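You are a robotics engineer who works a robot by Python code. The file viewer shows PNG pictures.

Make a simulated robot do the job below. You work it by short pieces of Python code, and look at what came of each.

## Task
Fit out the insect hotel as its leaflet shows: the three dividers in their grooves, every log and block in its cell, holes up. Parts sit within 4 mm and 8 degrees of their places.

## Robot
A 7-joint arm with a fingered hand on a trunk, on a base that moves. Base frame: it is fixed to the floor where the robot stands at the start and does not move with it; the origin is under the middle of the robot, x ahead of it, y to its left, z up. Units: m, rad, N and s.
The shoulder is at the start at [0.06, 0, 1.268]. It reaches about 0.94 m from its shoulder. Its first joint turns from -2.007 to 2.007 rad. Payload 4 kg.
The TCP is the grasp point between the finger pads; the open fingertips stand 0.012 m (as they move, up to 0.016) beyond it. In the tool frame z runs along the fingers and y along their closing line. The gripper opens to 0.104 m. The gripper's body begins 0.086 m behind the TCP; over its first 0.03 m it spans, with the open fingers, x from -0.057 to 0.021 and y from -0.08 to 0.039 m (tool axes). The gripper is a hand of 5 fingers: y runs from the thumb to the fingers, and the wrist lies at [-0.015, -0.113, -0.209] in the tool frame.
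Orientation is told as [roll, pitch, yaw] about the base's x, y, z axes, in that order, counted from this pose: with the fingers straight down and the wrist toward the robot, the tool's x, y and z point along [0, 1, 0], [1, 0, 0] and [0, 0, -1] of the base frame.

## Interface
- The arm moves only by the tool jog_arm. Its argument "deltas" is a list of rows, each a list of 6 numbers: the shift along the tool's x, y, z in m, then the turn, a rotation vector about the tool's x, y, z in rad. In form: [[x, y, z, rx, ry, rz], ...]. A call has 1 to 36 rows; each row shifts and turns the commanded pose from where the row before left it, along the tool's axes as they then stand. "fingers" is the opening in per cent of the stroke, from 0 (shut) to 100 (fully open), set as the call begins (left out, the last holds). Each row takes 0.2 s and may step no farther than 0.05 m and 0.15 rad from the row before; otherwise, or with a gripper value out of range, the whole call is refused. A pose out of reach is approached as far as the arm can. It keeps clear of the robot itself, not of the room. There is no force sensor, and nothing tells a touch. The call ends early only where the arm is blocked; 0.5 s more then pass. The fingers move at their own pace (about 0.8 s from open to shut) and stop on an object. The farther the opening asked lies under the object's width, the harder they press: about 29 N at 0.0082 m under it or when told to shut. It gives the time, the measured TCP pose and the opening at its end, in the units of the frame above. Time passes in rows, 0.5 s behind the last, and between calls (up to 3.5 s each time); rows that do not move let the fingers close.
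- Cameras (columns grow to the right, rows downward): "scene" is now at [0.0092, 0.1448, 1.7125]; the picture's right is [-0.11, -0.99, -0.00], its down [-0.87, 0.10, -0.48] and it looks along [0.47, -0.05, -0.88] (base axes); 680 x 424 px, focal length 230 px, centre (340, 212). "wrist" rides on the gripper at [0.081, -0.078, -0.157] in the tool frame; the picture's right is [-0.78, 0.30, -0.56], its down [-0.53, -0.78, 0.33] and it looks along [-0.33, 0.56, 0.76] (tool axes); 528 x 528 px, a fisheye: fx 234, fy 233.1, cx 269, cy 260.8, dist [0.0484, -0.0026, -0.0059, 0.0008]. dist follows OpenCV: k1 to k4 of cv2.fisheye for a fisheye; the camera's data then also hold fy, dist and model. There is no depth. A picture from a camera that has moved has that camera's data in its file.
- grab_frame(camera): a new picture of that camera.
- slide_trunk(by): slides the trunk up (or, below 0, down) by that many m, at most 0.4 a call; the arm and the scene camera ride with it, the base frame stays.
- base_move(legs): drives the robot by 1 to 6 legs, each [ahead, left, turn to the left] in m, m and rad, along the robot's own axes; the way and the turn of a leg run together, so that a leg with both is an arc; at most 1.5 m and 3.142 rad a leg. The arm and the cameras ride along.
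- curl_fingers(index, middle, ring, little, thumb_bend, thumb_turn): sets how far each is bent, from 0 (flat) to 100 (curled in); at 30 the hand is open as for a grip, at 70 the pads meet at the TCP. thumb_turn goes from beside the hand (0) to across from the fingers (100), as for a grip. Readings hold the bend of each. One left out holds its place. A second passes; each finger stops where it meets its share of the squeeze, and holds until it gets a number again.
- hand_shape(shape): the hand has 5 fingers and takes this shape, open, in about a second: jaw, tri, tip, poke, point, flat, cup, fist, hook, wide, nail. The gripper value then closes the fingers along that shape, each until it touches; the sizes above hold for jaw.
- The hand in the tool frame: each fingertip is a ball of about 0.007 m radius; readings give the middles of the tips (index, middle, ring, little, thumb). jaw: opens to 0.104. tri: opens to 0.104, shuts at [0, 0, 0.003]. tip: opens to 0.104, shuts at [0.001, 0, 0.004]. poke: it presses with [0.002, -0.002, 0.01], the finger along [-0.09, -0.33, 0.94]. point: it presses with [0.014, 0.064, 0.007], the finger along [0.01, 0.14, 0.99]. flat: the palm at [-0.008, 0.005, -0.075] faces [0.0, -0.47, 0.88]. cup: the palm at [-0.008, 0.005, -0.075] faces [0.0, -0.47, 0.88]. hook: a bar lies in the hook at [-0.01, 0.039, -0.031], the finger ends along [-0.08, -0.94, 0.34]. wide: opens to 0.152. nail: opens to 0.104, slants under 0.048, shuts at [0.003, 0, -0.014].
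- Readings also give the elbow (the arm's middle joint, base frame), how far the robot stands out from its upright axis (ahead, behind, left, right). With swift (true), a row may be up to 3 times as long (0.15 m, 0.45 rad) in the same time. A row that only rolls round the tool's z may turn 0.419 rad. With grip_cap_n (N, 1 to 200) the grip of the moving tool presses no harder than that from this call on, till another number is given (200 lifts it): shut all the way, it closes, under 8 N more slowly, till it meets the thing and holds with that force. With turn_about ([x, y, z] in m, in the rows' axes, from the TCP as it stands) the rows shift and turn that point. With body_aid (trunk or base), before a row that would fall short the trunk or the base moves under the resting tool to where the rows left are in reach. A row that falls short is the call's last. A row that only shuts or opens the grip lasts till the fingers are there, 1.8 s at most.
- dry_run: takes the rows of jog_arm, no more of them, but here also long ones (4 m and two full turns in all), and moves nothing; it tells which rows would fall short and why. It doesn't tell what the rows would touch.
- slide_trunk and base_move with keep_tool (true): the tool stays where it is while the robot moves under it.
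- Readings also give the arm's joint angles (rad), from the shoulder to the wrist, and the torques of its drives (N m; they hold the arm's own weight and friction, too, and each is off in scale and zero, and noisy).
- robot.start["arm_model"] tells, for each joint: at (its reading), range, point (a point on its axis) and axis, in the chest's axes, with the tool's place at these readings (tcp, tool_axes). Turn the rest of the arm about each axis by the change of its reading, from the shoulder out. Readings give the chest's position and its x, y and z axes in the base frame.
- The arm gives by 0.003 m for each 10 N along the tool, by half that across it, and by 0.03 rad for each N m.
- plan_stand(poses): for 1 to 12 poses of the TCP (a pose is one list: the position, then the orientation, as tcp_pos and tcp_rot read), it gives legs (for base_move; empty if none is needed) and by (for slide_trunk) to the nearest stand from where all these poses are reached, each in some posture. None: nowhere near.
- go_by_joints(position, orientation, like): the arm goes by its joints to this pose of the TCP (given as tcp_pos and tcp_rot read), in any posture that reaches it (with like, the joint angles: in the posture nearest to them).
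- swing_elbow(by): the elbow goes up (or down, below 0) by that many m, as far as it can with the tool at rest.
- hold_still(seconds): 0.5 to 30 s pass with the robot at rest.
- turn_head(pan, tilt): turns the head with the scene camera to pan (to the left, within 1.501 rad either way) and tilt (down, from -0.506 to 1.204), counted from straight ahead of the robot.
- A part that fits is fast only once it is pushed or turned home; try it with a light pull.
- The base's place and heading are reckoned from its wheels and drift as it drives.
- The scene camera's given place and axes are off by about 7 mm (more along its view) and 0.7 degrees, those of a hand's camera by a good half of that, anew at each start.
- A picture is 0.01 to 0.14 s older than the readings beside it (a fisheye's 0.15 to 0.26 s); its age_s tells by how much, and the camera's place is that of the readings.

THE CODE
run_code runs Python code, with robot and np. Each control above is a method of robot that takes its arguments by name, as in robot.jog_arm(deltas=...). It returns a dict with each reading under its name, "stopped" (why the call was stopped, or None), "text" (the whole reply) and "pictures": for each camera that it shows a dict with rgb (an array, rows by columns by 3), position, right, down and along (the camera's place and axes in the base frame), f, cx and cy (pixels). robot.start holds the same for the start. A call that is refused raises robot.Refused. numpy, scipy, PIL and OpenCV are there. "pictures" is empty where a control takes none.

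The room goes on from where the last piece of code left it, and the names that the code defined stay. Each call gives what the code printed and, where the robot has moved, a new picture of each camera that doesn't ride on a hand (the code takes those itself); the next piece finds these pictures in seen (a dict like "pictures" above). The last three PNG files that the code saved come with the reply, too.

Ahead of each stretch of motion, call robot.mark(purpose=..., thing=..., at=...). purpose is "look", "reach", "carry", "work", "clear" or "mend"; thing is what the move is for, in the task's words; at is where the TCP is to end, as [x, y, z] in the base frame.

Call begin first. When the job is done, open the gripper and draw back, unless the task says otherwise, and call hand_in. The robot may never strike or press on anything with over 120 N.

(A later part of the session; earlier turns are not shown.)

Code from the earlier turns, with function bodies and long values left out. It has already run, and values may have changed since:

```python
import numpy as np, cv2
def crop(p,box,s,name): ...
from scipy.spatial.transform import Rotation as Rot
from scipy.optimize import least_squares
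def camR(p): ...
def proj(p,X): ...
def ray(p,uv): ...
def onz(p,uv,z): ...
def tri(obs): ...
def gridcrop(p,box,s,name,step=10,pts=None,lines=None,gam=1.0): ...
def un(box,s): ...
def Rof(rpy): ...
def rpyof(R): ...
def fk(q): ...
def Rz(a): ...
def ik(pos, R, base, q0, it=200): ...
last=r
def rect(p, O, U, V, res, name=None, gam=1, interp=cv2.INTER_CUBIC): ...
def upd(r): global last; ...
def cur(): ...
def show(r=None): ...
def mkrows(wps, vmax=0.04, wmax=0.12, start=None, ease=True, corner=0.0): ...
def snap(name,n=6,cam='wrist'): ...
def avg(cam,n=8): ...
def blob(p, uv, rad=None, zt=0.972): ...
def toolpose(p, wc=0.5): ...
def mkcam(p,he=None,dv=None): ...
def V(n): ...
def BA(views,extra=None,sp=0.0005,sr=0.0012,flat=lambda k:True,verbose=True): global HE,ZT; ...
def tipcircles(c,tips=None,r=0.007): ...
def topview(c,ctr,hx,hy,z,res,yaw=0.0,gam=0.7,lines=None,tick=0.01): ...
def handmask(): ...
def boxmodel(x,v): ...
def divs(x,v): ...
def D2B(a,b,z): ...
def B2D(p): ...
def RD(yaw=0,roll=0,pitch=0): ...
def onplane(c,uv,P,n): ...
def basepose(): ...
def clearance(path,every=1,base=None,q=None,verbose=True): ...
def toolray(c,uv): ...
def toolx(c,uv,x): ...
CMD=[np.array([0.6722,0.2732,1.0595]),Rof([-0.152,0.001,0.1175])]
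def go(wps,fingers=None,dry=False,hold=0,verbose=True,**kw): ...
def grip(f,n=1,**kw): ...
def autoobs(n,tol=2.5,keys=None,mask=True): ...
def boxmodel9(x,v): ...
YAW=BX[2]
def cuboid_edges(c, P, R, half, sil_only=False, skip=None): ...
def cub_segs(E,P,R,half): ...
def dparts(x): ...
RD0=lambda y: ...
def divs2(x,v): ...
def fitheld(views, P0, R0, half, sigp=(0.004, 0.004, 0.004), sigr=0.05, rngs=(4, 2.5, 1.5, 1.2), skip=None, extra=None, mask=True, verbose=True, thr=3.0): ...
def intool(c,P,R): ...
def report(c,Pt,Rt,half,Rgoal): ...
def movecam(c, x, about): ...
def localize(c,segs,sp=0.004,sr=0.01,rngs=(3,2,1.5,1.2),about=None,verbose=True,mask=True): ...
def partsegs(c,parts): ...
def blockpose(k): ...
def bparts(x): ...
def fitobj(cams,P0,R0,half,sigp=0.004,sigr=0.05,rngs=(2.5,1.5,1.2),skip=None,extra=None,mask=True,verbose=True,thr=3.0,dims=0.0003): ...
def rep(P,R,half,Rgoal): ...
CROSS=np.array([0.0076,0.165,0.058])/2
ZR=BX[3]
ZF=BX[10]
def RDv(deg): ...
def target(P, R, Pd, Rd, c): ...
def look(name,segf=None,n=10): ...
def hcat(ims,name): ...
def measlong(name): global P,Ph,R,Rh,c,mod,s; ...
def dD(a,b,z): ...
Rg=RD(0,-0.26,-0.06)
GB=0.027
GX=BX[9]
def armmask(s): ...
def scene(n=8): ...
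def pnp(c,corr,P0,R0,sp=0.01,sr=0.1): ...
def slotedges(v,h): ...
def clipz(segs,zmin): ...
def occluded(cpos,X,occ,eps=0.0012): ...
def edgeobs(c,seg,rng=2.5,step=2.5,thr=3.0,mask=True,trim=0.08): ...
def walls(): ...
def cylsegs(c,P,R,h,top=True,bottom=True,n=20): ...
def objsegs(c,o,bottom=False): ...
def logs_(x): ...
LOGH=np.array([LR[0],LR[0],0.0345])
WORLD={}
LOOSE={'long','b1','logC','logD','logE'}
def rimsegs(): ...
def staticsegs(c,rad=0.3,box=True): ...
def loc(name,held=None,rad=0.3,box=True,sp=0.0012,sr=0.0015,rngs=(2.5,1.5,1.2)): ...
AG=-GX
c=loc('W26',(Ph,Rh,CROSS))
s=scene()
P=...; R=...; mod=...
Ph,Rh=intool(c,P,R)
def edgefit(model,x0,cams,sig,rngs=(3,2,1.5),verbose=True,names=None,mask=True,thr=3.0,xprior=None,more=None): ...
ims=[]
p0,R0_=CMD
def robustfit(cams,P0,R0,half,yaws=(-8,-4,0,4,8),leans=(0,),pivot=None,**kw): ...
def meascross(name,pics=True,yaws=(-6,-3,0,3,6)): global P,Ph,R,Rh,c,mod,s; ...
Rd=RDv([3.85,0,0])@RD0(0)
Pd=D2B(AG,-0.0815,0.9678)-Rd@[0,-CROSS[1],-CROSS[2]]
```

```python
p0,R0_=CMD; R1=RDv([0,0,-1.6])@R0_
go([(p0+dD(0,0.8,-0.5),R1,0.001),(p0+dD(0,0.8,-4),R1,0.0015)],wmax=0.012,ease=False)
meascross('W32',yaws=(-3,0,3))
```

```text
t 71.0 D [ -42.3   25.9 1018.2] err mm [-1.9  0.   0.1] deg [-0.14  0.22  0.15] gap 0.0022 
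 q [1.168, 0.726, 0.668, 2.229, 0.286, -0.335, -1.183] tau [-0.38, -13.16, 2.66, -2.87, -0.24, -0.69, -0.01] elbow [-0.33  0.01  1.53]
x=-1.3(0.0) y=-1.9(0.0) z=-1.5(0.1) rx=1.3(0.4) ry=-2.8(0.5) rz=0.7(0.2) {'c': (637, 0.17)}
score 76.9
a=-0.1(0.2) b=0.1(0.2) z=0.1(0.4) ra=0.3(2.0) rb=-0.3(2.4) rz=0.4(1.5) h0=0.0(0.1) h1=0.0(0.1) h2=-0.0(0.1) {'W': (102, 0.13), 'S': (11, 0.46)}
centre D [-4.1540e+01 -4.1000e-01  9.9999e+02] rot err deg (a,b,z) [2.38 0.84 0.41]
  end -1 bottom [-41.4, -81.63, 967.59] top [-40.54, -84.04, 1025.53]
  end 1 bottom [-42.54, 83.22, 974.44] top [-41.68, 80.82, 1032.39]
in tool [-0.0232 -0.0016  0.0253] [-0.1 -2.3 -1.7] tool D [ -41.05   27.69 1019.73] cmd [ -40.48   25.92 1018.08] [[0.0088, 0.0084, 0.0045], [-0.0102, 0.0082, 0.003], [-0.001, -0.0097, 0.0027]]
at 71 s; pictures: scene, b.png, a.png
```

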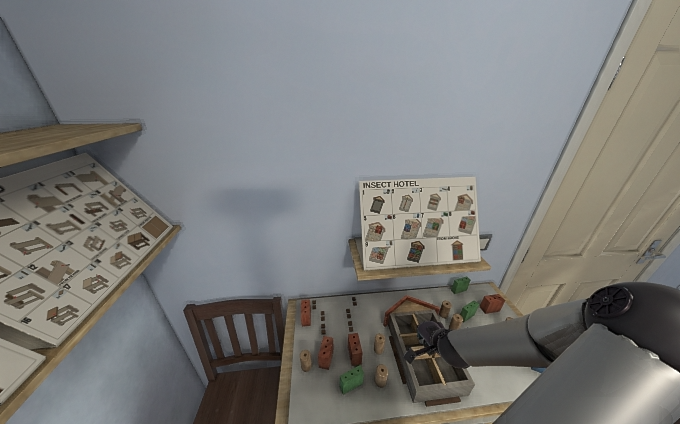

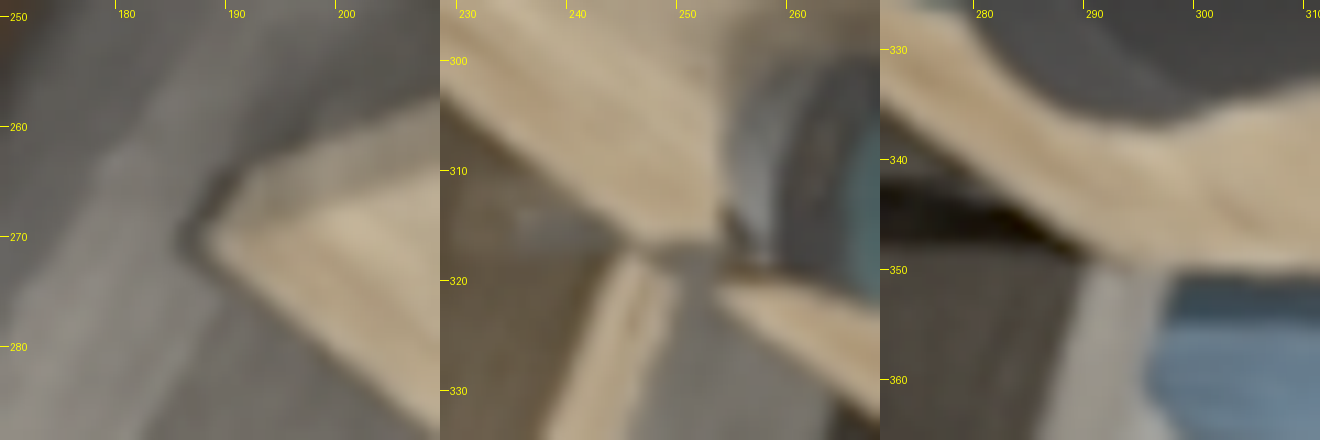

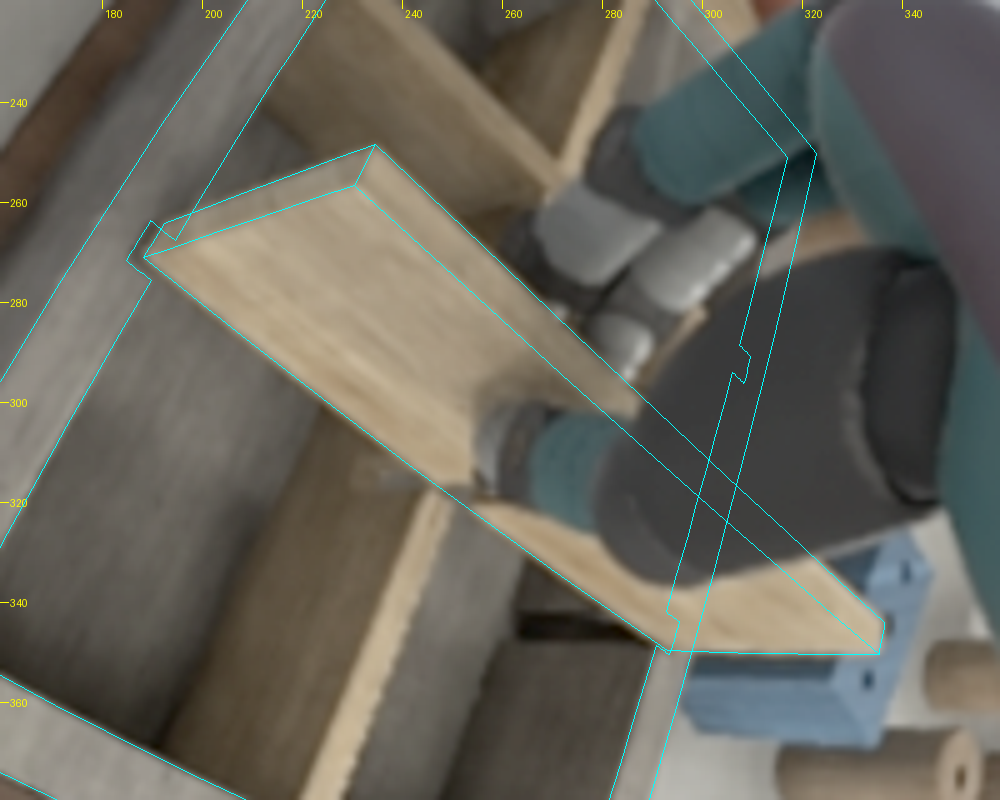

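```python
robot.mark(purpose='carry',thing='cross divider',at=list(D2B(-GX,GB,0.957)))
p0,R0_=CMD; R1=RDv([0,-0.3,-0.3])@R0_
go([(p0+dD(0.7,-0.3,-0.5),R1,0.001),(p0+dD(0.7,-0.3,-5),RDv([-0.4,0,0])@R1,0.0015)],wmax=0.012,ease=False)
meascross('W33',yaws=(-3,0,3))
```

```text
t 72.1 D [ -41.    27.1 1012.8] err mm [-1.2  1.5 -0.3] deg [ 0.22 -0.05  0.05] gap 0.0024 
 q [1.166, 0.749, 0.668, 2.227, 0.279, -0.363, -1.178] tau [0.33, -13.24, 2.88, -2.7, -0.26, -0.7, -0.02] elbow [-0.33 -0.    1.53]
x=-0.7(0.0) y=-1.2(0.0) z=-1.0(0.1) rx=0.2(0.3) ry=-3.3(0.5) rz=1.4(0.2) {'c': (695, 0.18)}
score 77.2
a=0.0(0.2) b=-0.0(0.2) z=-0.0(0.4) ra=-0.0(2.1) rb=-0.0(2.4) rz=-0.1(1.6) h0=0.1(0.1) h1=0.0(0.1) h2=-0.0(0.1) {'W': (100, 0.09), 'S': (9, 0.11)}
centre D [-4.0410e+01  4.3000e-01  9.9334e+02] rot err deg (a,b,z) [2.85 1.29 0.49]
  end -1 bottom [-40.42, -80.53, 960.27] top [-39.1, -83.41, 1018.18]
  end 1 bottom [-41.73, 84.26, 968.49] top [-40.4, 81.38, 1026.41]
in tool [-0.0224 -0.0014  0.0257] [ 0.4 -1.4 -1.1] tool D [ -40.02   27.87 1013.67] cmd [ -39.78   25.62 1013.08] [[0.0088, 0.0084, 0.0045], [-0.0082, 0.0082, 0.0036], [-0.001, -0.0097, 0.0027]]
at 72 s; pictures: scene, b.png, a.png
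```

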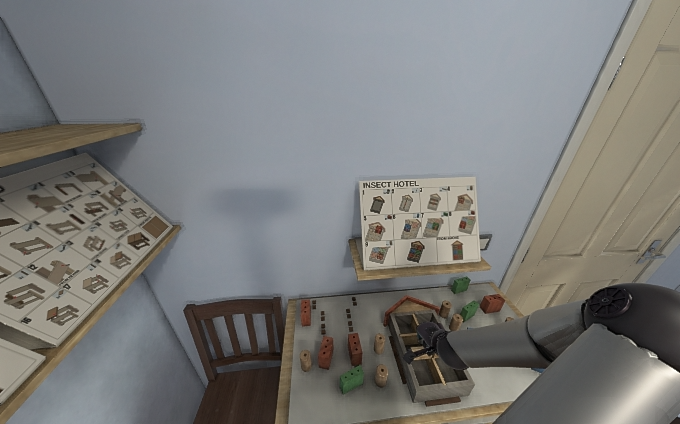

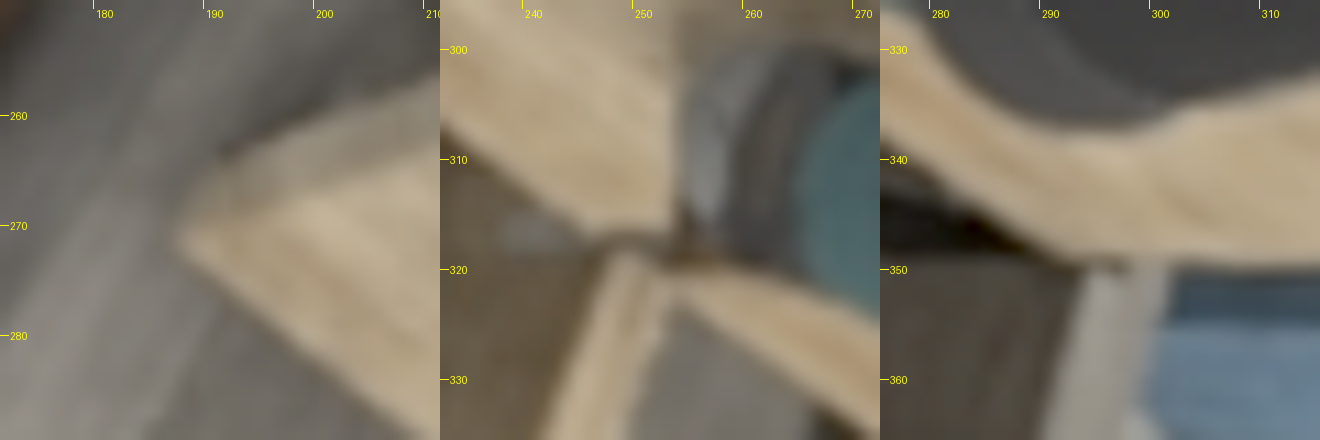

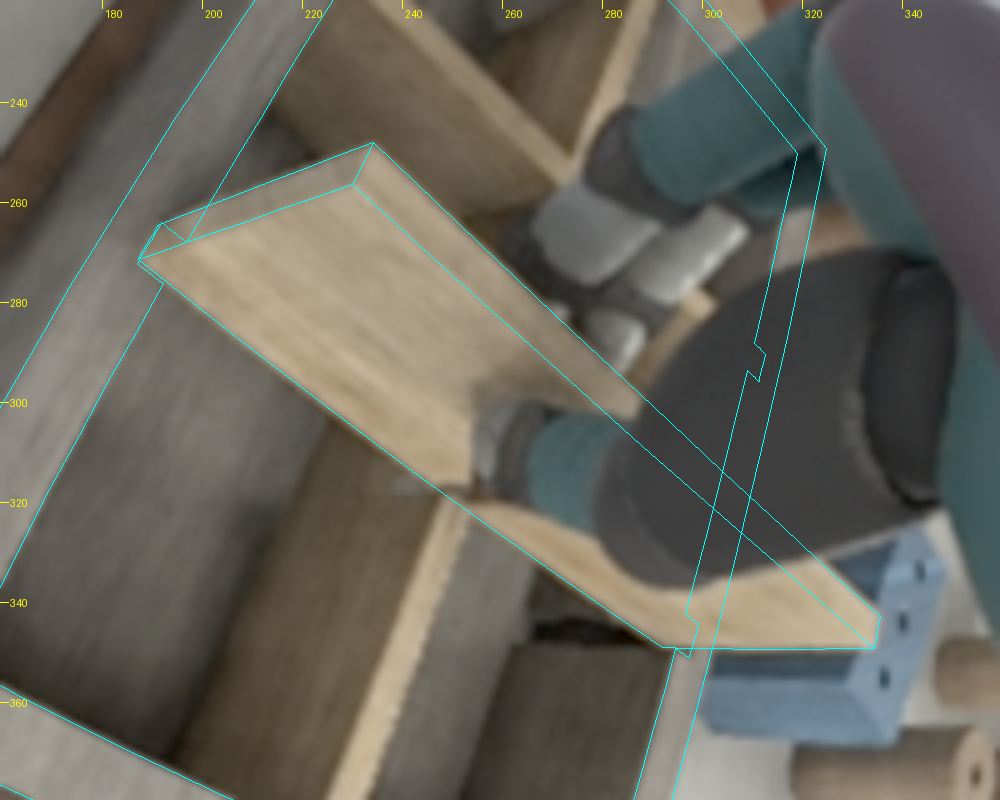

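```python
p0,R0_=CMD
go([(p0+dD(0,-1.0,0.6),RDv([-1.0,-0.7,-0.2])@R0_,0.001),(p0+dD(0,-0.6,-2),RDv([-2.0,-0.7,-0.2])@R0_,0.0015),(p0+dD(0,-0.2,-7),RDv([-2.4,-0.8,-0.2])@R0_,0.0025)],wmax=0.01,ease=False)
meascross('W34',yaws=(-3,0,3))
```

```text
t 73.8 D [ -41.6   26.6 1005.7] err mm [-1.8  1.1 -0.4] deg [ 0.29 -0.06  0.14] gap 0.0024 
 q [1.154, 0.789, 0.668, 2.244, 0.281, -0.457, -1.211] tau [-0.17, -13.35, 2.81, -2.3, -0.3, -0.66, -0.06] elbow [-0.32 -0.01  1.52]
x=-0.9(0.0) y=-1.0(0.0) z=-0.5(0.0) rx=0.4(0.3) ry=-3.3(0.4) rz=1.1(0.2) {'c': (717, 0.16)}
score 66.5
a=-0.0(0.2) b=0.0(0.3) z=0.0(0.4) ra=-0.3(2.4) rb=0.6(2.6) rz=-0.1(1.8) h0=0.0(0.1) h1=0.0(0.1) h2=-0.0(0.1) {'W': (92, 0.13), 'S': (9, 0.37)}
centre D [-4.0650e+01  2.3000e-01  9.8732e+02] rot err deg (a,b,z) [1.27 0.09 0.21]
  end -1 bottom [-40.41, -81.61, 956.5] top [-40.31, -82.89, 1014.49]
  end 1 bottom [-41.0, 83.35, 960.16] top [-40.9, 82.07, 1018.14]
in tool [-0.0219 -0.0019  0.0252] [ 1.2 -1.8 -1.3] tool D [ -40.04   27.89 1006.17] cmd [ -39.78   25.42 1006.08] [[0.0088, 0.0084, 0.0045], [-0.0082, 0.0082, 0.0036], [-0.001, -0.0097, 0.0027]]
at 74 s; pictures: scene, b.png, a.png
```

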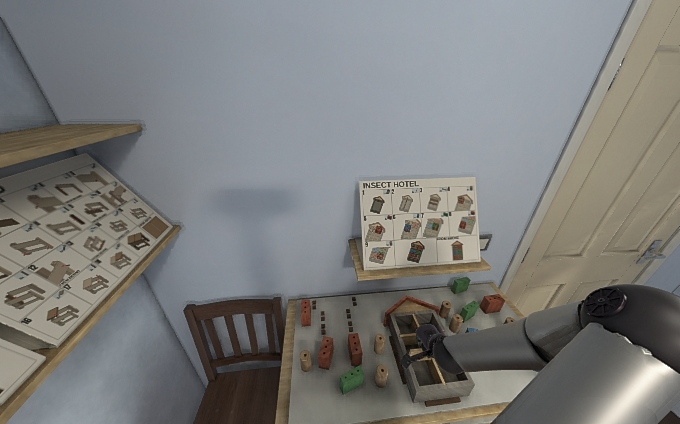

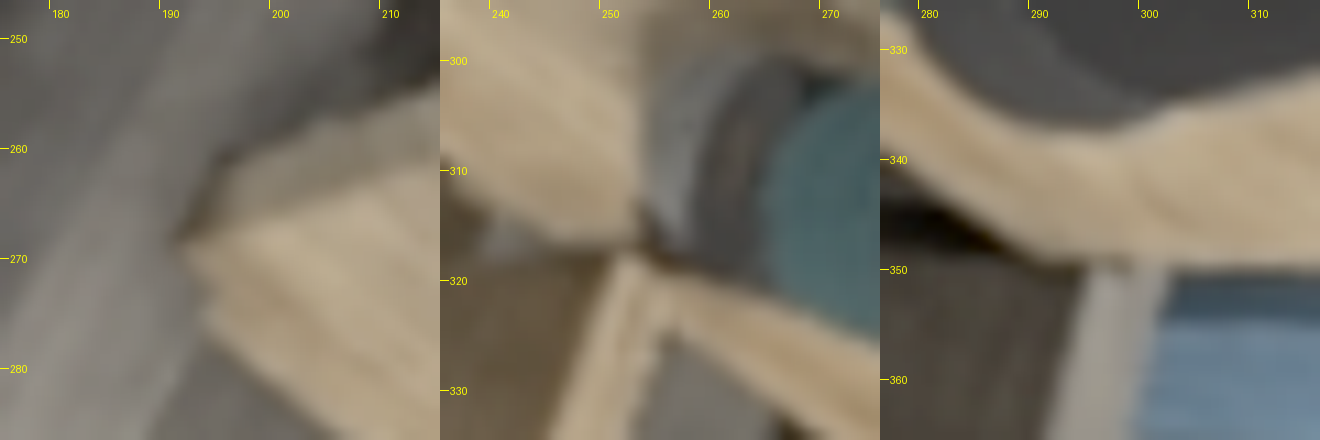

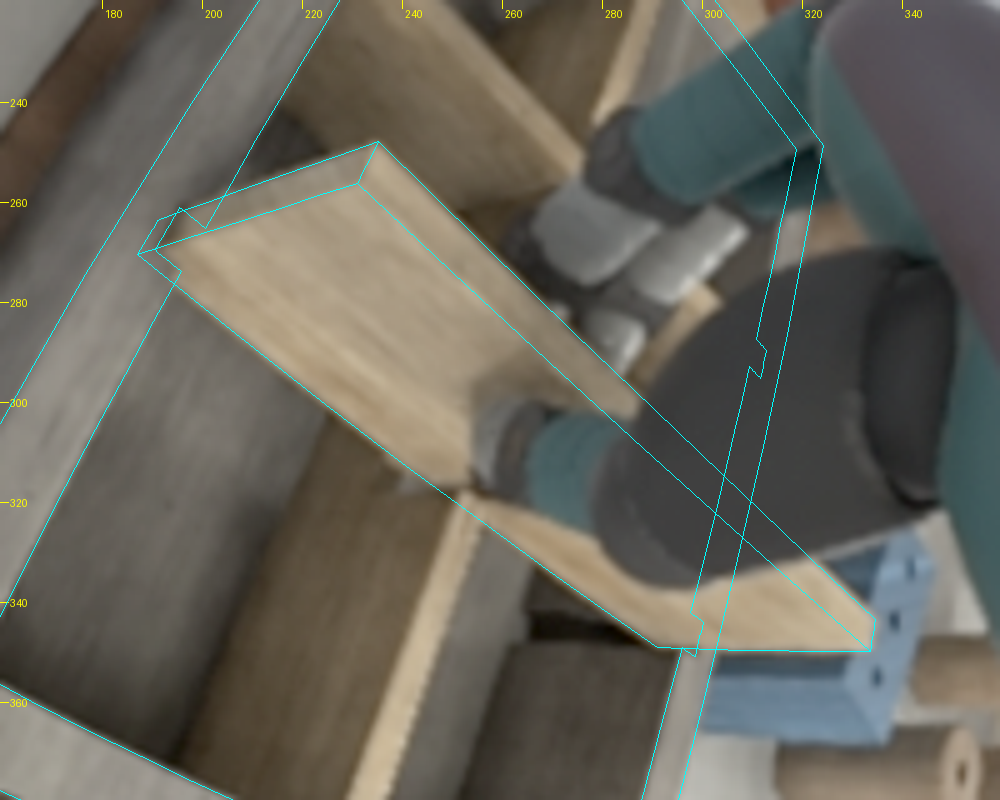

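```python
p0,R0_=CMD; R1=RDv([-1.2,0,0])@R0_
go([(p0+dD(-0.2,0,-8),R1,0.003),(p0+dD(-0.2,-0.2,-16),R1,0.005),(p0+dD(-0.2,-0.2,-27),R1,0.003)],wmax=0.01,ease=False)
meascross('W35',pics=False,yaws=(0,))
if B2D(P)[2]<0.9625:
    p0,R0_=CMD
    go([(p0+dD(0,0,-17),R0_,0.007),(p0+dD(0,0,-23.5),R0_,0.004)],ease=False)
    meascross('W36',pics=False,yaws=(0,))
gridcrop(c,(120,150,400,430),4.5,'a.png',gam=.6,step=20)
```

```text
t 75.9 D [-40.8  25.5 979.8] err mm [-0.8  0.2  0.7] deg [-0.11 -0.33 -0.2 ] gap 0.0025 
 q [1.124, 0.887, 0.632, 2.231, 0.232, -0.557, -1.216] tau [-0.4, -14.3, 3.11, -1.83, -0.39, -0.77, -0.01] elbow [-0.3  -0.03  1.49]
x=-1.0(0.0) y=-1.6(0.0) z=-0.7(0.0) rx=-1.4(0.3) ry=-4.0(0.4) rz=-1.1(0.2) {'c': (738, 0.19)}
score 49.3
a=0.1(0.3) b=-0.1(0.5) z=-0.1(0.5) ra=-0.3(3.9) rb=1.2(3.8) rz=-0.8(2.8) h0=-0.0(0.1) h1=-0.0(0.1) h2=-0.0(0.1) {'W': (72, 0.13), 'S': (13, 0.41)}
centre D [-4.063e+01 -8.000e-02  9.617e+02] rot err deg (a,b,z) [ 0.28 -0.17  0.07]
  end -1 bottom [-40.44, -82.44, 932.3] top [-40.61, -82.72, 990.3]
  end 1 bottom [-40.66, 82.56, 933.1] top [-40.82, 82.28, 991.1]
in tool [-0.0214 -0.002   0.0253] [ 1.5 -1.8 -1.4] tool D [-39.95  27.5  980.16] cmd [-39.98  25.22 979.08] [[0.0088, 0.0084, 0.0045], [-0.0082, 0.0082, 0.0036], [-0.0001, -0.0098, 0.0038]]
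t 77.2 D [-42.   26.2 956.7] err mm [-2.   1.   1.1] deg [-0.11 -0.33 -0.2 ] gap 0.0025 
 q [1.112, 0.969, 0.607, 2.208, 0.188, -0.607, -1.215] tau [-0.39, -14.99, 3.27, -0.8, -0.19, -0.68, 0.01] elbow [-0.29 -0.04  1.47]
x=-1.1(0.0) y=-0.7(0.0) z=-1.7(0.0) rx=0.4(0.3) ry=-2.6(0.4) rz=-0.8(0.2) {'c': (579, 0.22)}
score 32.8
a=-0.3(0.4) b=0.5(0.6) z=0.5(0.6) ra=2.9(4.5) rb=-2.8(3.9) rz=2.7(3.6) h0=0.2(0.1) h1=0.0(0.1) h2=0.0(0.1) {'W': (47, 0.16), 'S': (14, 0.47)}
centre D [-4.1670e+01 -3.5000e-01  9.4173e+02] rot err deg (a,b,z) [-0.6  -1.39  0.05]
  end -1 bottom [-40.9, -83.15, 913.61] top [-42.31, -82.54, 971.59]
  end 1 bottom [-41.02, 81.84, 911.86] top [-42.43, 82.45, 969.84]
in tool [-0.0215 -0.0029  0.0233] [ 0.7 -2.9 -1.4] tool D [-39.98  26.87 958.17] cmd [-39.98  25.22 955.58] [[0.0088, 0.0084, 0.0045], [-0.0082, 0.0082, 0.0036], [-0.0001, -0.0098, 0.0038]]
at 77 s; pictures: scene, a.png
```

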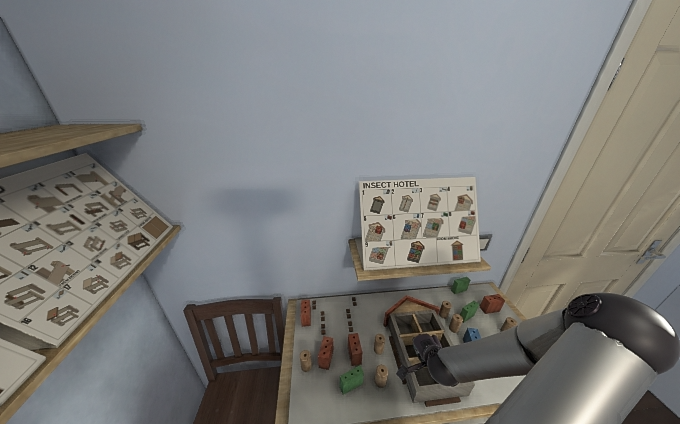

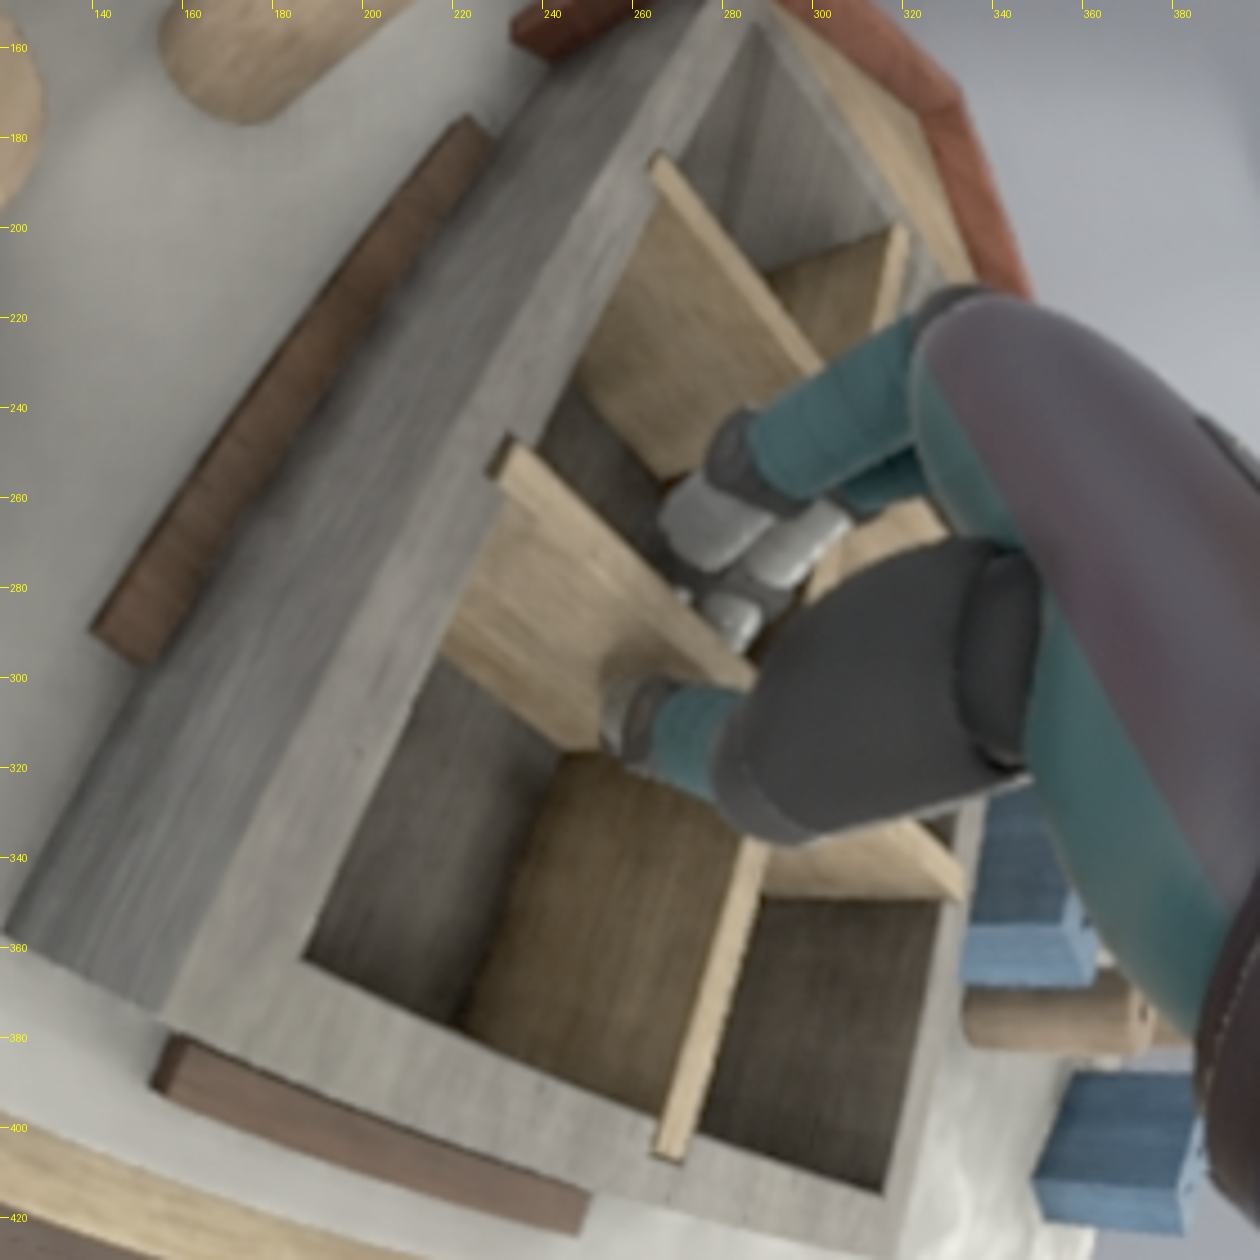

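```python
p0,R0_=CMD
go([(p0+dD(0,0,-2.5),R0_,0.0025)],ease=False)
WORLD['cN']=(D2B(-GX,0,ZF+CROSS[2]),RD0(0),CROSS); LOOSE.add('cN')
p0,R0_=CMD
robot.mark(purpose='clear',thing='cross divider',at=list(p0+dD(0,0,45)))
go([(p0+dD(0,0,3),R0_,0.003),(p0+dD(0,0,45),R0_,0.03)],fingers=24,ease=False,verbose=False)
RL=RD(0,0,-0.03); BIAS=np.array([-0.7,1.5,0.8])   # true minus commanded, mm, dresser axes
def cmdD(a,b,z): return D2B(a,b,z)-dD(*BIAS)
la=B2D(WORLD['logA'][0]); ZG=0.9635
robot.mark(purpose='reach',thing='log',at=list(D2B(la[0],la[1],ZG)))
go([(cmdD(la[0]-0.025,la[1]-0.045,1.008),RL,0.03),(cmdD(la[0]-0.001,la[1],0.992),RL,0.025)],fingers=48)
snap('W37',10); c=loc('W37'); print('true tool D',(B2D(c['tt'])*1e3).round(1),la)
gridcrop(c,(150,200,400,528),4,'a.png',gam=.6,step=20,lines=tipcircles(c)+[s for k in('cN','cF','long','logA') for s in objsegs(c,WORLD[k])])
```

```text
t 77.6 D [-41.6  24.7 955.1] err mm [-1.6 -0.5  2. ] deg [-0.05 -0.45 -0.02] gap 0.0025 
 q [1.112, 0.974, 0.606, 2.206, 0.183, -0.611, -1.215] tau [-0.17, -12.49, 1.67, -0.67, -0.05, -0.15, 0.01] elbow [-0.29 -0.04  1.47]
t 80.8 D [ 37.  154.9 991.4] err mm [-1.4  1.8  0.2] deg [-0.23 -0.11  0.02] gap 0.0487 
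 q [0.845, 0.89, 0.709, 2.098, 0.546, -0.41, -1.107] tau [-0.32, -14.75, 3.82, -2.7, -0.26, -0.47, 0.03] elbow [-0.24  0.01  1.49]
x=-0.0(0.0) y=1.9(0.0) z=-0.1(0.1) rx=-1.9(0.2) ry=-0.5(0.6) rz=-0.9(0.2) {'c': (721, 0.22)}
true tool D [ 37.  152.2 992.1] [0.03870075 0.15463462 0.933     ]
at 81 s; pictures: scene, a.png
```

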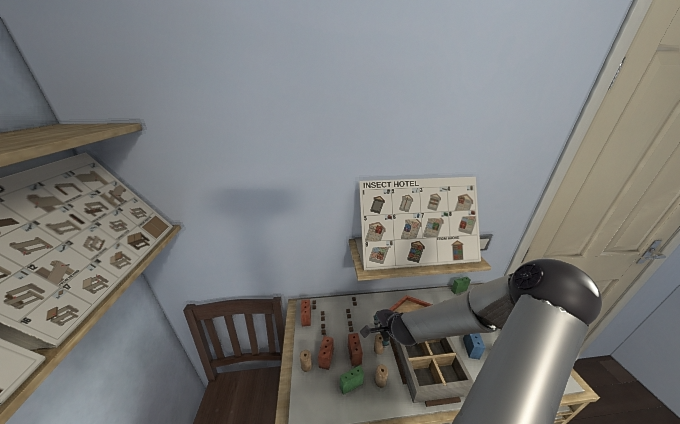

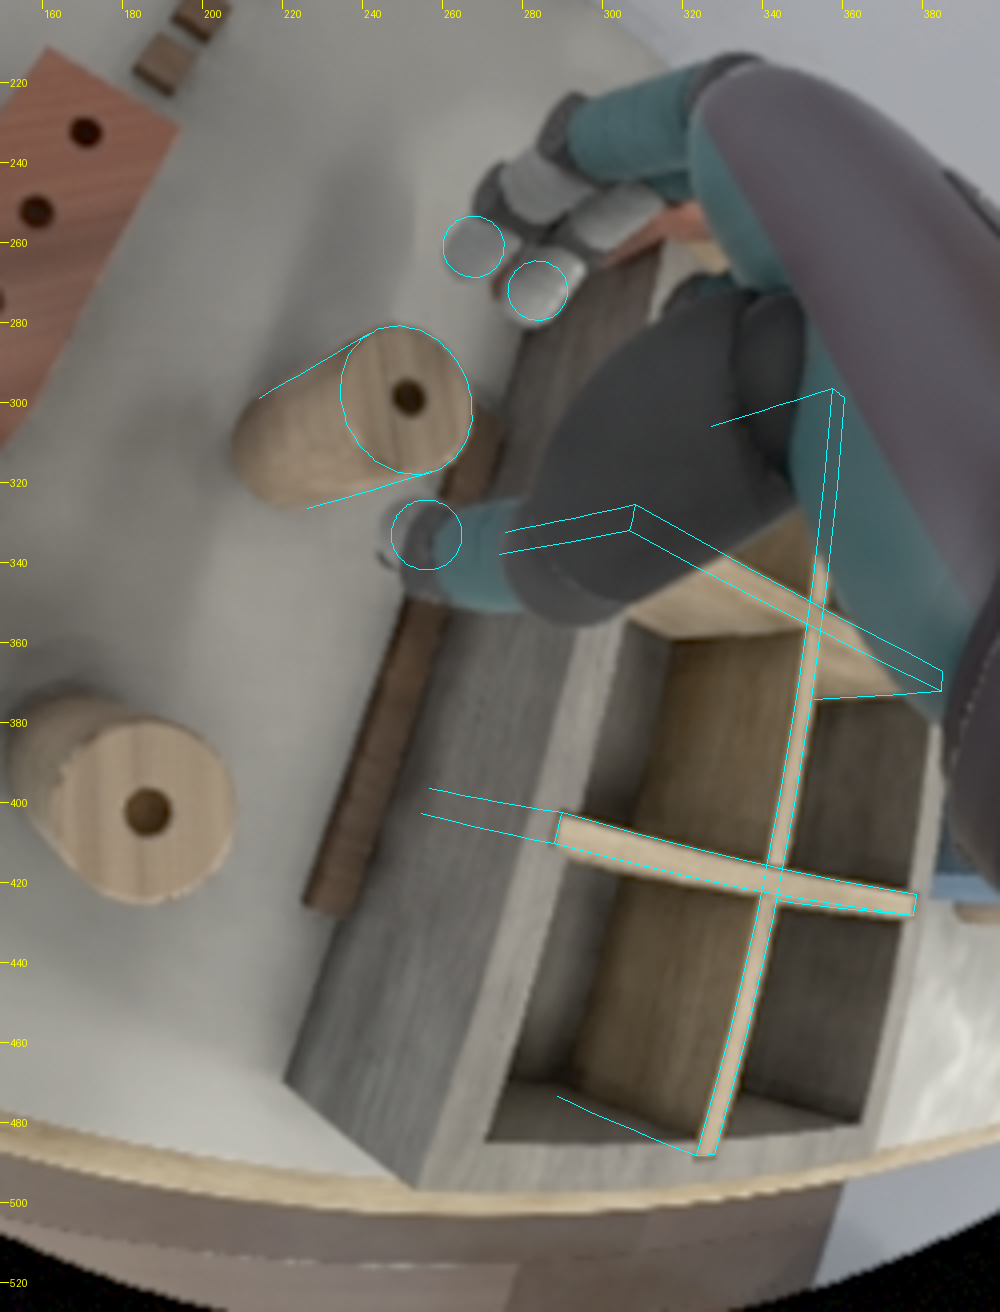

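```python
def rel(c,tgt): return CMD[0]+np.array(tgt)-c['tt']
go([(rel(c,D2B(la[0]-0.0007,la[1],ZG)),RL)],vmax=0.012)
snap('W38',8); c38=loc('W38'); print('true tool D',(B2D(c38['tt'])*1e3).round(1))
grip(0,grip_cap_n=12)
snap('W39',8); c=loc('W39'); print('true tool D',(B2D(c['tt'])*1e3).round(1))
hcat([gridcrop(q,(210,230,320,360),6,'t.png',gam=.6,lines=tipcircles(q)+objsegs(q,WORLD['logA'],True)) for q in(c38,c)],'a.png')
hcat([gridcrop(q,(210,230,320,360),6,'t.png',gam=.6) for q in(c38,c)],'b.png')
```

```text
t 82.2 D [ 38.1 154.5 964. ] err mm [-1.3 -1.   1.4] deg [-0.11 -0.06  0.19] gap 0.0487 
 q [0.84, 0.993, 0.698, 2.075, 0.473, -0.473, -1.093] tau [0.27, -15.48, 3.98, -2.09, -0.38, -0.43, -0.01] elbow [-0.22 -0.    1.46]
x=-0.7(0.0) y=-0.3(0.0) z=-0.0(0.0) rx=-0.9(0.2) ry=1.0(0.6) rz=0.2(0.1) {'c': (739, 0.22)}
true tool D [ 38.7 155.3 963.7]
t 83.7 gap 0.0304 bend [58.0, 58.0, 97.0, 98.0, 59.0, 100.0] tips [[0.0087, 0.0221, 0.0045], [-0.0093, 0.0234, 0.0038], [0.0, -0.0219, 0.0022]] D [ 38.2 154.5 963.8] None
x=-0.6(0.0) y=-0.3(0.0) z=0.4(0.0) rx=-1.2(0.2) ry=0.8(0.6) rz=0.5(0.1) {'c': (742, 0.22)}
true tool D [ 38.7 155.3 963.1]
at 84 s; pictures: scene, a.png, b.png
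```

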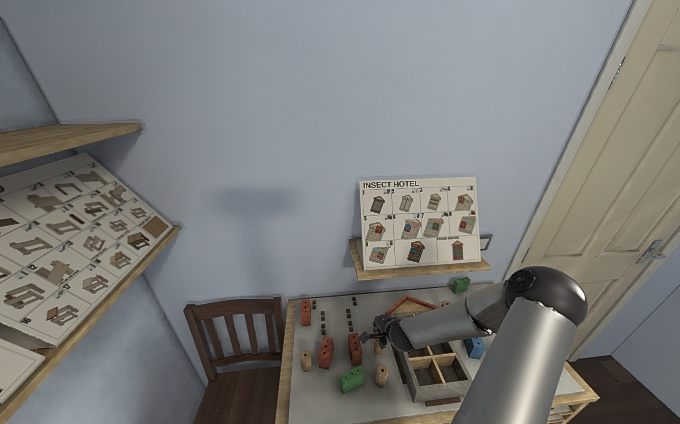

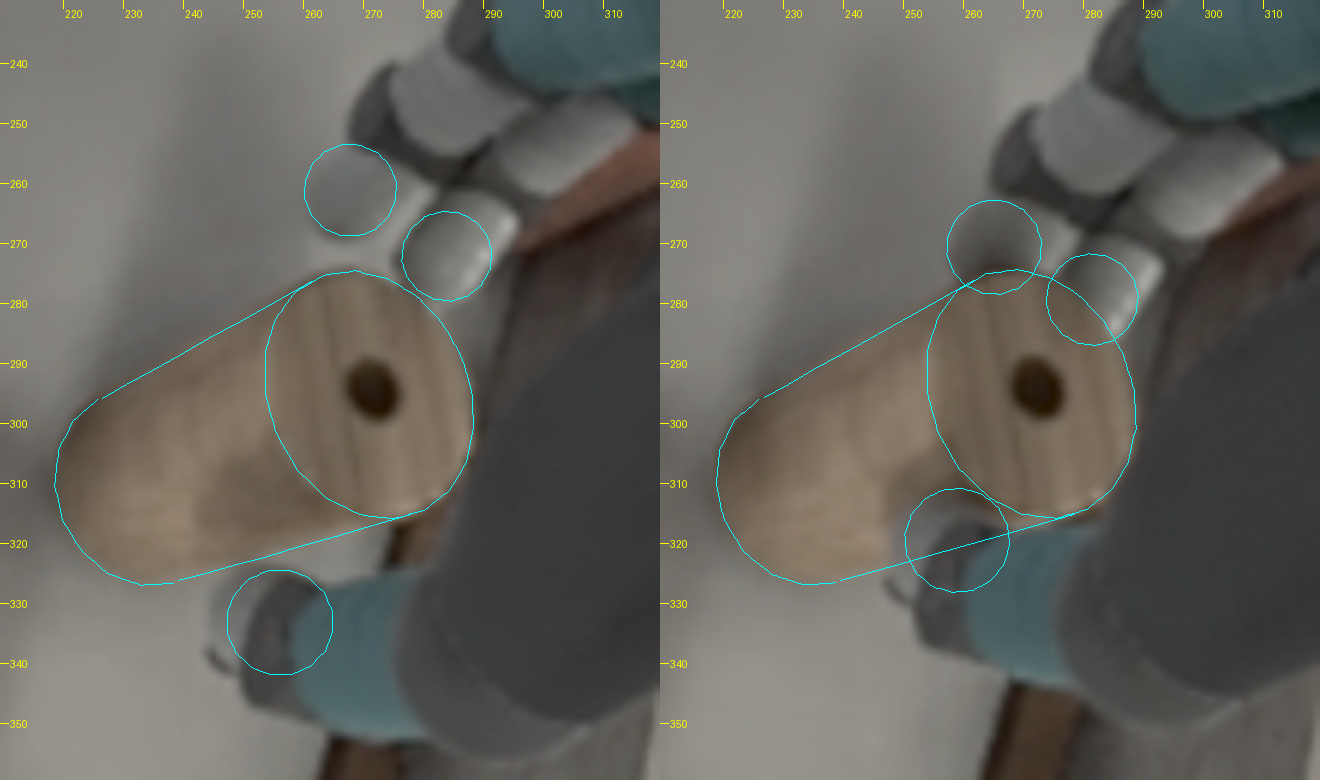

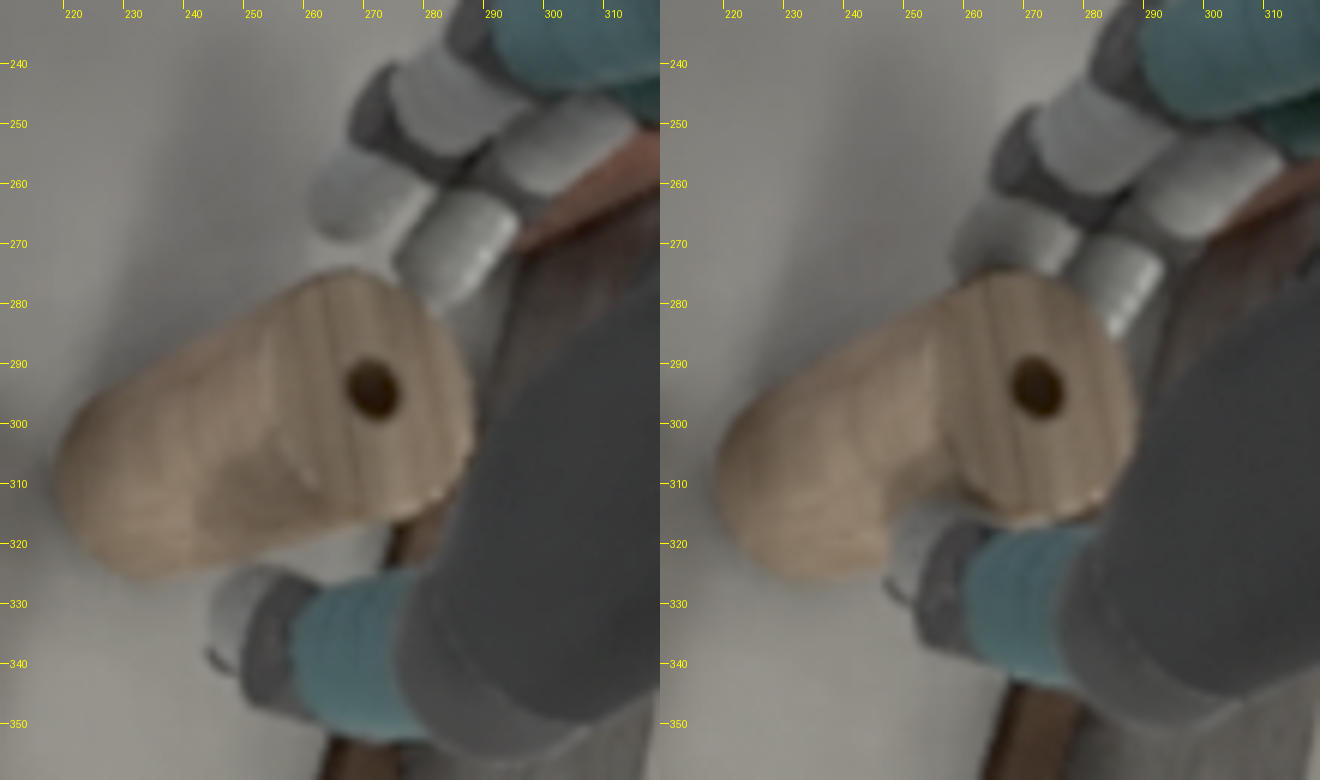

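```python
Ph,Rh=intool(c,*WORLD['logA'][:2]); print(Ph); WORLD.pop('logA')
cs=[loc(n) for n in('W3','W17','W9')]
hcat([topview(q,D2B(0.15,0.0,0)[:2],0.08,0.13,0.984,0.0004,yaw=YAW) for q in cs[:2]],'a.png')
hcat([topview(q,D2B(0.15,0.0,0)[:2],0.08,0.13,0.984,0.0004,yaw=YAW) for q in (cs[2],loc('W2'))],'b.png')
```

```text
[-0.00067669 -0.00095508  0.03007629]
x=-0.7(0.1) y=0.1(0.1) z=0.1(0.1) rx=0.3(0.5) ry=-3.0(0.7) rz=-1.0(0.2) {'c': (582, 0.18)}
x=-0.2(0.0) y=-1.7(0.0) z=0.6(0.0) rx=1.7(0.3) ry=-5.8(0.5) rz=3.6(0.2) {'c': (622, 0.22)}
x=-0.0(0.0) y=0.0(0.0) z=-0.0(0.1) rx=-0.1(0.5) ry=0.0(0.6) rz=-1.0(0.2) {'c': (685, 0.17)}
x=-1.2(0.3) y=0.2(0.4) z=-2.0(0.3) rx=-0.9(1.2) ry=-5.6(1.0) rz=-0.0(0.6) {'c': (386, 0.3)}
at 84 s; pictures: a.png, b.png
```

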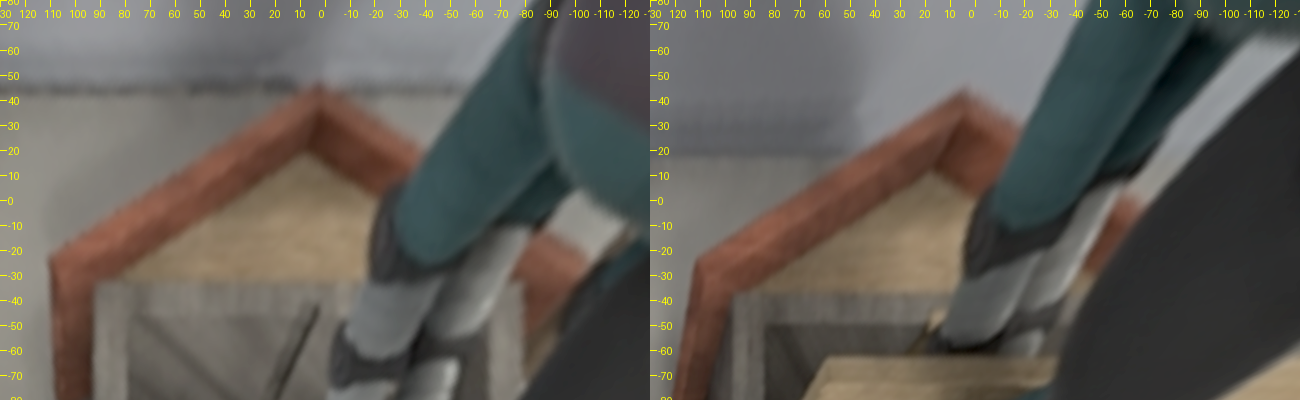

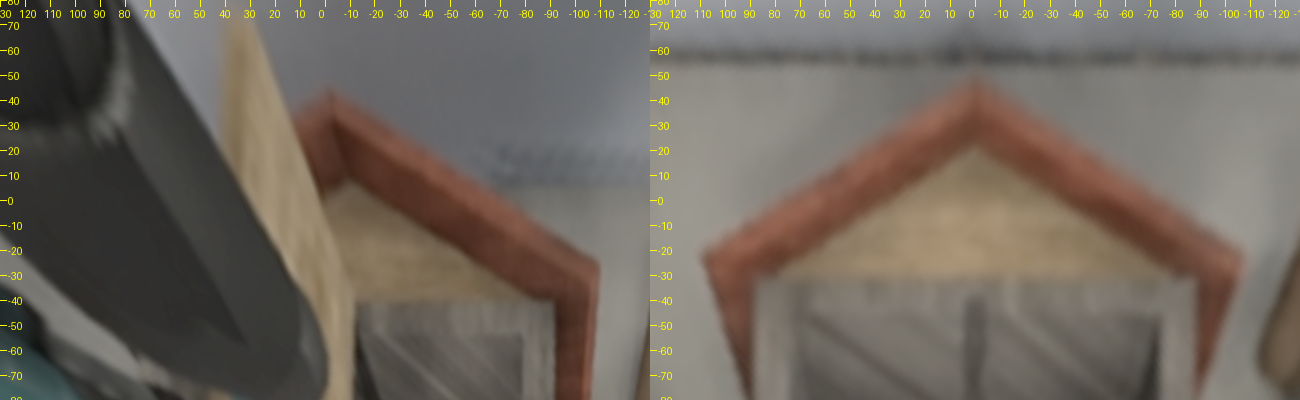

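```python
def heldmask(c):
    m=np.zeros((528,528),np.uint8)
    poly=np.array([(287,312),(290,295),(300,277),(322,262),(322,225),(335,208),(400,240),(440,285),(528,280),(528,528),(436,482),(380,395),(345,332),(290,356),(275,345)])
    cv2.fillPoly(m,[poly.astype(np.int32)],1)
    th=np.array(c['tips'][4]); T=lambda v:tuple(int(round(x)) for x in proj(c,c['tt']+c['RR']@v)[0])
    for f in np.linspace(0,1,10): cv2.circle(m,T(th+[0,-0.003,0.002]+f*np.array([0,-0.012,-0.04])),int(12+5*f),1,-1)
    yy,xx=np.mgrid[:528,:528]; m[np.hypot(xx-269,yy-260.8)>262]=1
    return m
def fitlog(cams,P0,R0,sigp=0.0015,sigr=0.08,rngs=(4,3,2,1.5,1.2),verbose=True,hole=True):
    top0=P0+R0[:,2]*LOGH[2]
    def pose(x):
        R=Rz(YAW)@Rot.from_rotvec([x[3],x[4],0]).as_matrix()@Rz(-YAW)@R0; return top0+Rz(YAW)@x[:3]-R[:,2]*LOGH[2],R
    def model(x,v):
        P,R=pose(x); return cylsegs(cams[v],P,R,LOGH)
    more=None
    if hole:
        c=cams['W']; uv=blob(c,proj(c,top0)[0],zt=top0[2])
        if uv is not None and np.linalg.norm(uv-proj(c,top0)[0])<7: more=lambda x:(proj(c,top0+Rz(YAW)@x[:3])[0]-uv)/0.15
    x=edgefit(model,np.zeros(5),cams,[sigp]*3+[sigr]*2,rngs=rngs,names='a b z ra rb'.split(),verbose=verbose,more=more,thr=2.0)
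    P,R=pose(x); return P,R,lambda v:model(x,v)
def replog(P,R): 
    print('log top',(B2D(P+R[:,2]*LOGH[2])*1e3).round(1).tolist(),'bottom',(B2D(P-R[:,2]*LOGH[2])*1e3).round(1).tolist())
def measlog(name,pics=True):
    global c,s,P,R,mod,Ph,Rh
    snap(name,10); c=loc(name,(Ph,Rh,LOGH,'cyl')); s=scene(); c['mask']=heldmask(c); s['occ']=c['occ']
    P,R,mod=fitlog({'W':c,'S':s},c['tt']+c['RR']@Ph,c['RR']@Rh); replog(P,R); Ph,Rh=intool(c,P,R)
    print('in tool',Ph.round(4),Rh[:,2].round(3),'tool D',(B2D(c['tt'])*1e3).round(1),'cmd',(B2D(CMD[0])*1e3).round(1),'gap',last['finger_gap'])
    if pics: hcat([gridcrop(c,(190,240,320,370),5,'t.png',gam=.6,lines=mod('W')+rimsegs()),gridcrop(c,(190,240,320,370),5,'t.png',gam=.6)],'a.png')
def upright(R):
    z=R[:,2]; ax=np.cross(z,[0,0,1]); return Rot.from_rotvec(ax/max(np.linalg.norm(ax),1e-12)*np.arcsin(np.linalg.norm(ax))).as_matrix()@R
R1=RD(-0.44,0,-0.03)
robot.mark(purpose='carry',thing='log',at=list(D2B(0.1,0.0595,0.98)))
p0=CMD[0]
wp=[(p0+dD(0,0,12),RL,0.012),(p0+dD(3,0,80),RL,0.035),(D2B(0.09,0.07,1.045),R1,0.03),(D2B(0.098,0.056,1.039),R1,0.012)]
clearance(go(wp,dry=True)); go(wp)
measlog('W40')
```

```text
10 every row is in reach
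{'shelf': (0.025, 7, 14), 'leaf': (0.047, 7, 14)} ik err 0.0 q end [ 0.59  0.73  0.37  1.86  1.18 -0.29 -1.22] elbow D [-0.22  0.09  1.53]
t 86.1 D [  96.8   56.6 1040.2] err mm [-1.2  0.6  1.2] deg [-0.08  0.1  -0.15] gap 0.0301 
 q [0.602, 0.728, 0.379, 1.868, 1.169, -0.295, -1.215] tau [-0.02, -16.85, 1.61, -5.05, -0.27, -0.36, 0.0] elbow [-0.23  0.08  1.53]
x=2.1(0.1) y=-1.7(0.1) z=-0.3(0.1) rx=1.3(0.4) ry=-0.1(0.6) rz=-3.2(0.2) {'c': (506, 0.15)}
a=0.3(0.2) b=0.8(0.3) z=1.2(0.4) ra=-28.1(3.0) rb=3.2(2.4) {'W': (65, 0.3), 'S': (33, 0.58)}
log top [95.2, 59.4, 1045.7] bottom [94.8, 57.4, 976.7]
in tool [-0.0008 -0.0007  0.0289] [ 0.026  0.023 -0.999] tool D [  95.2   59.2 1040.1] cmd [  98.   56. 1039.] gap 0.0301
at 86 s; pictures: scene, a.png
```

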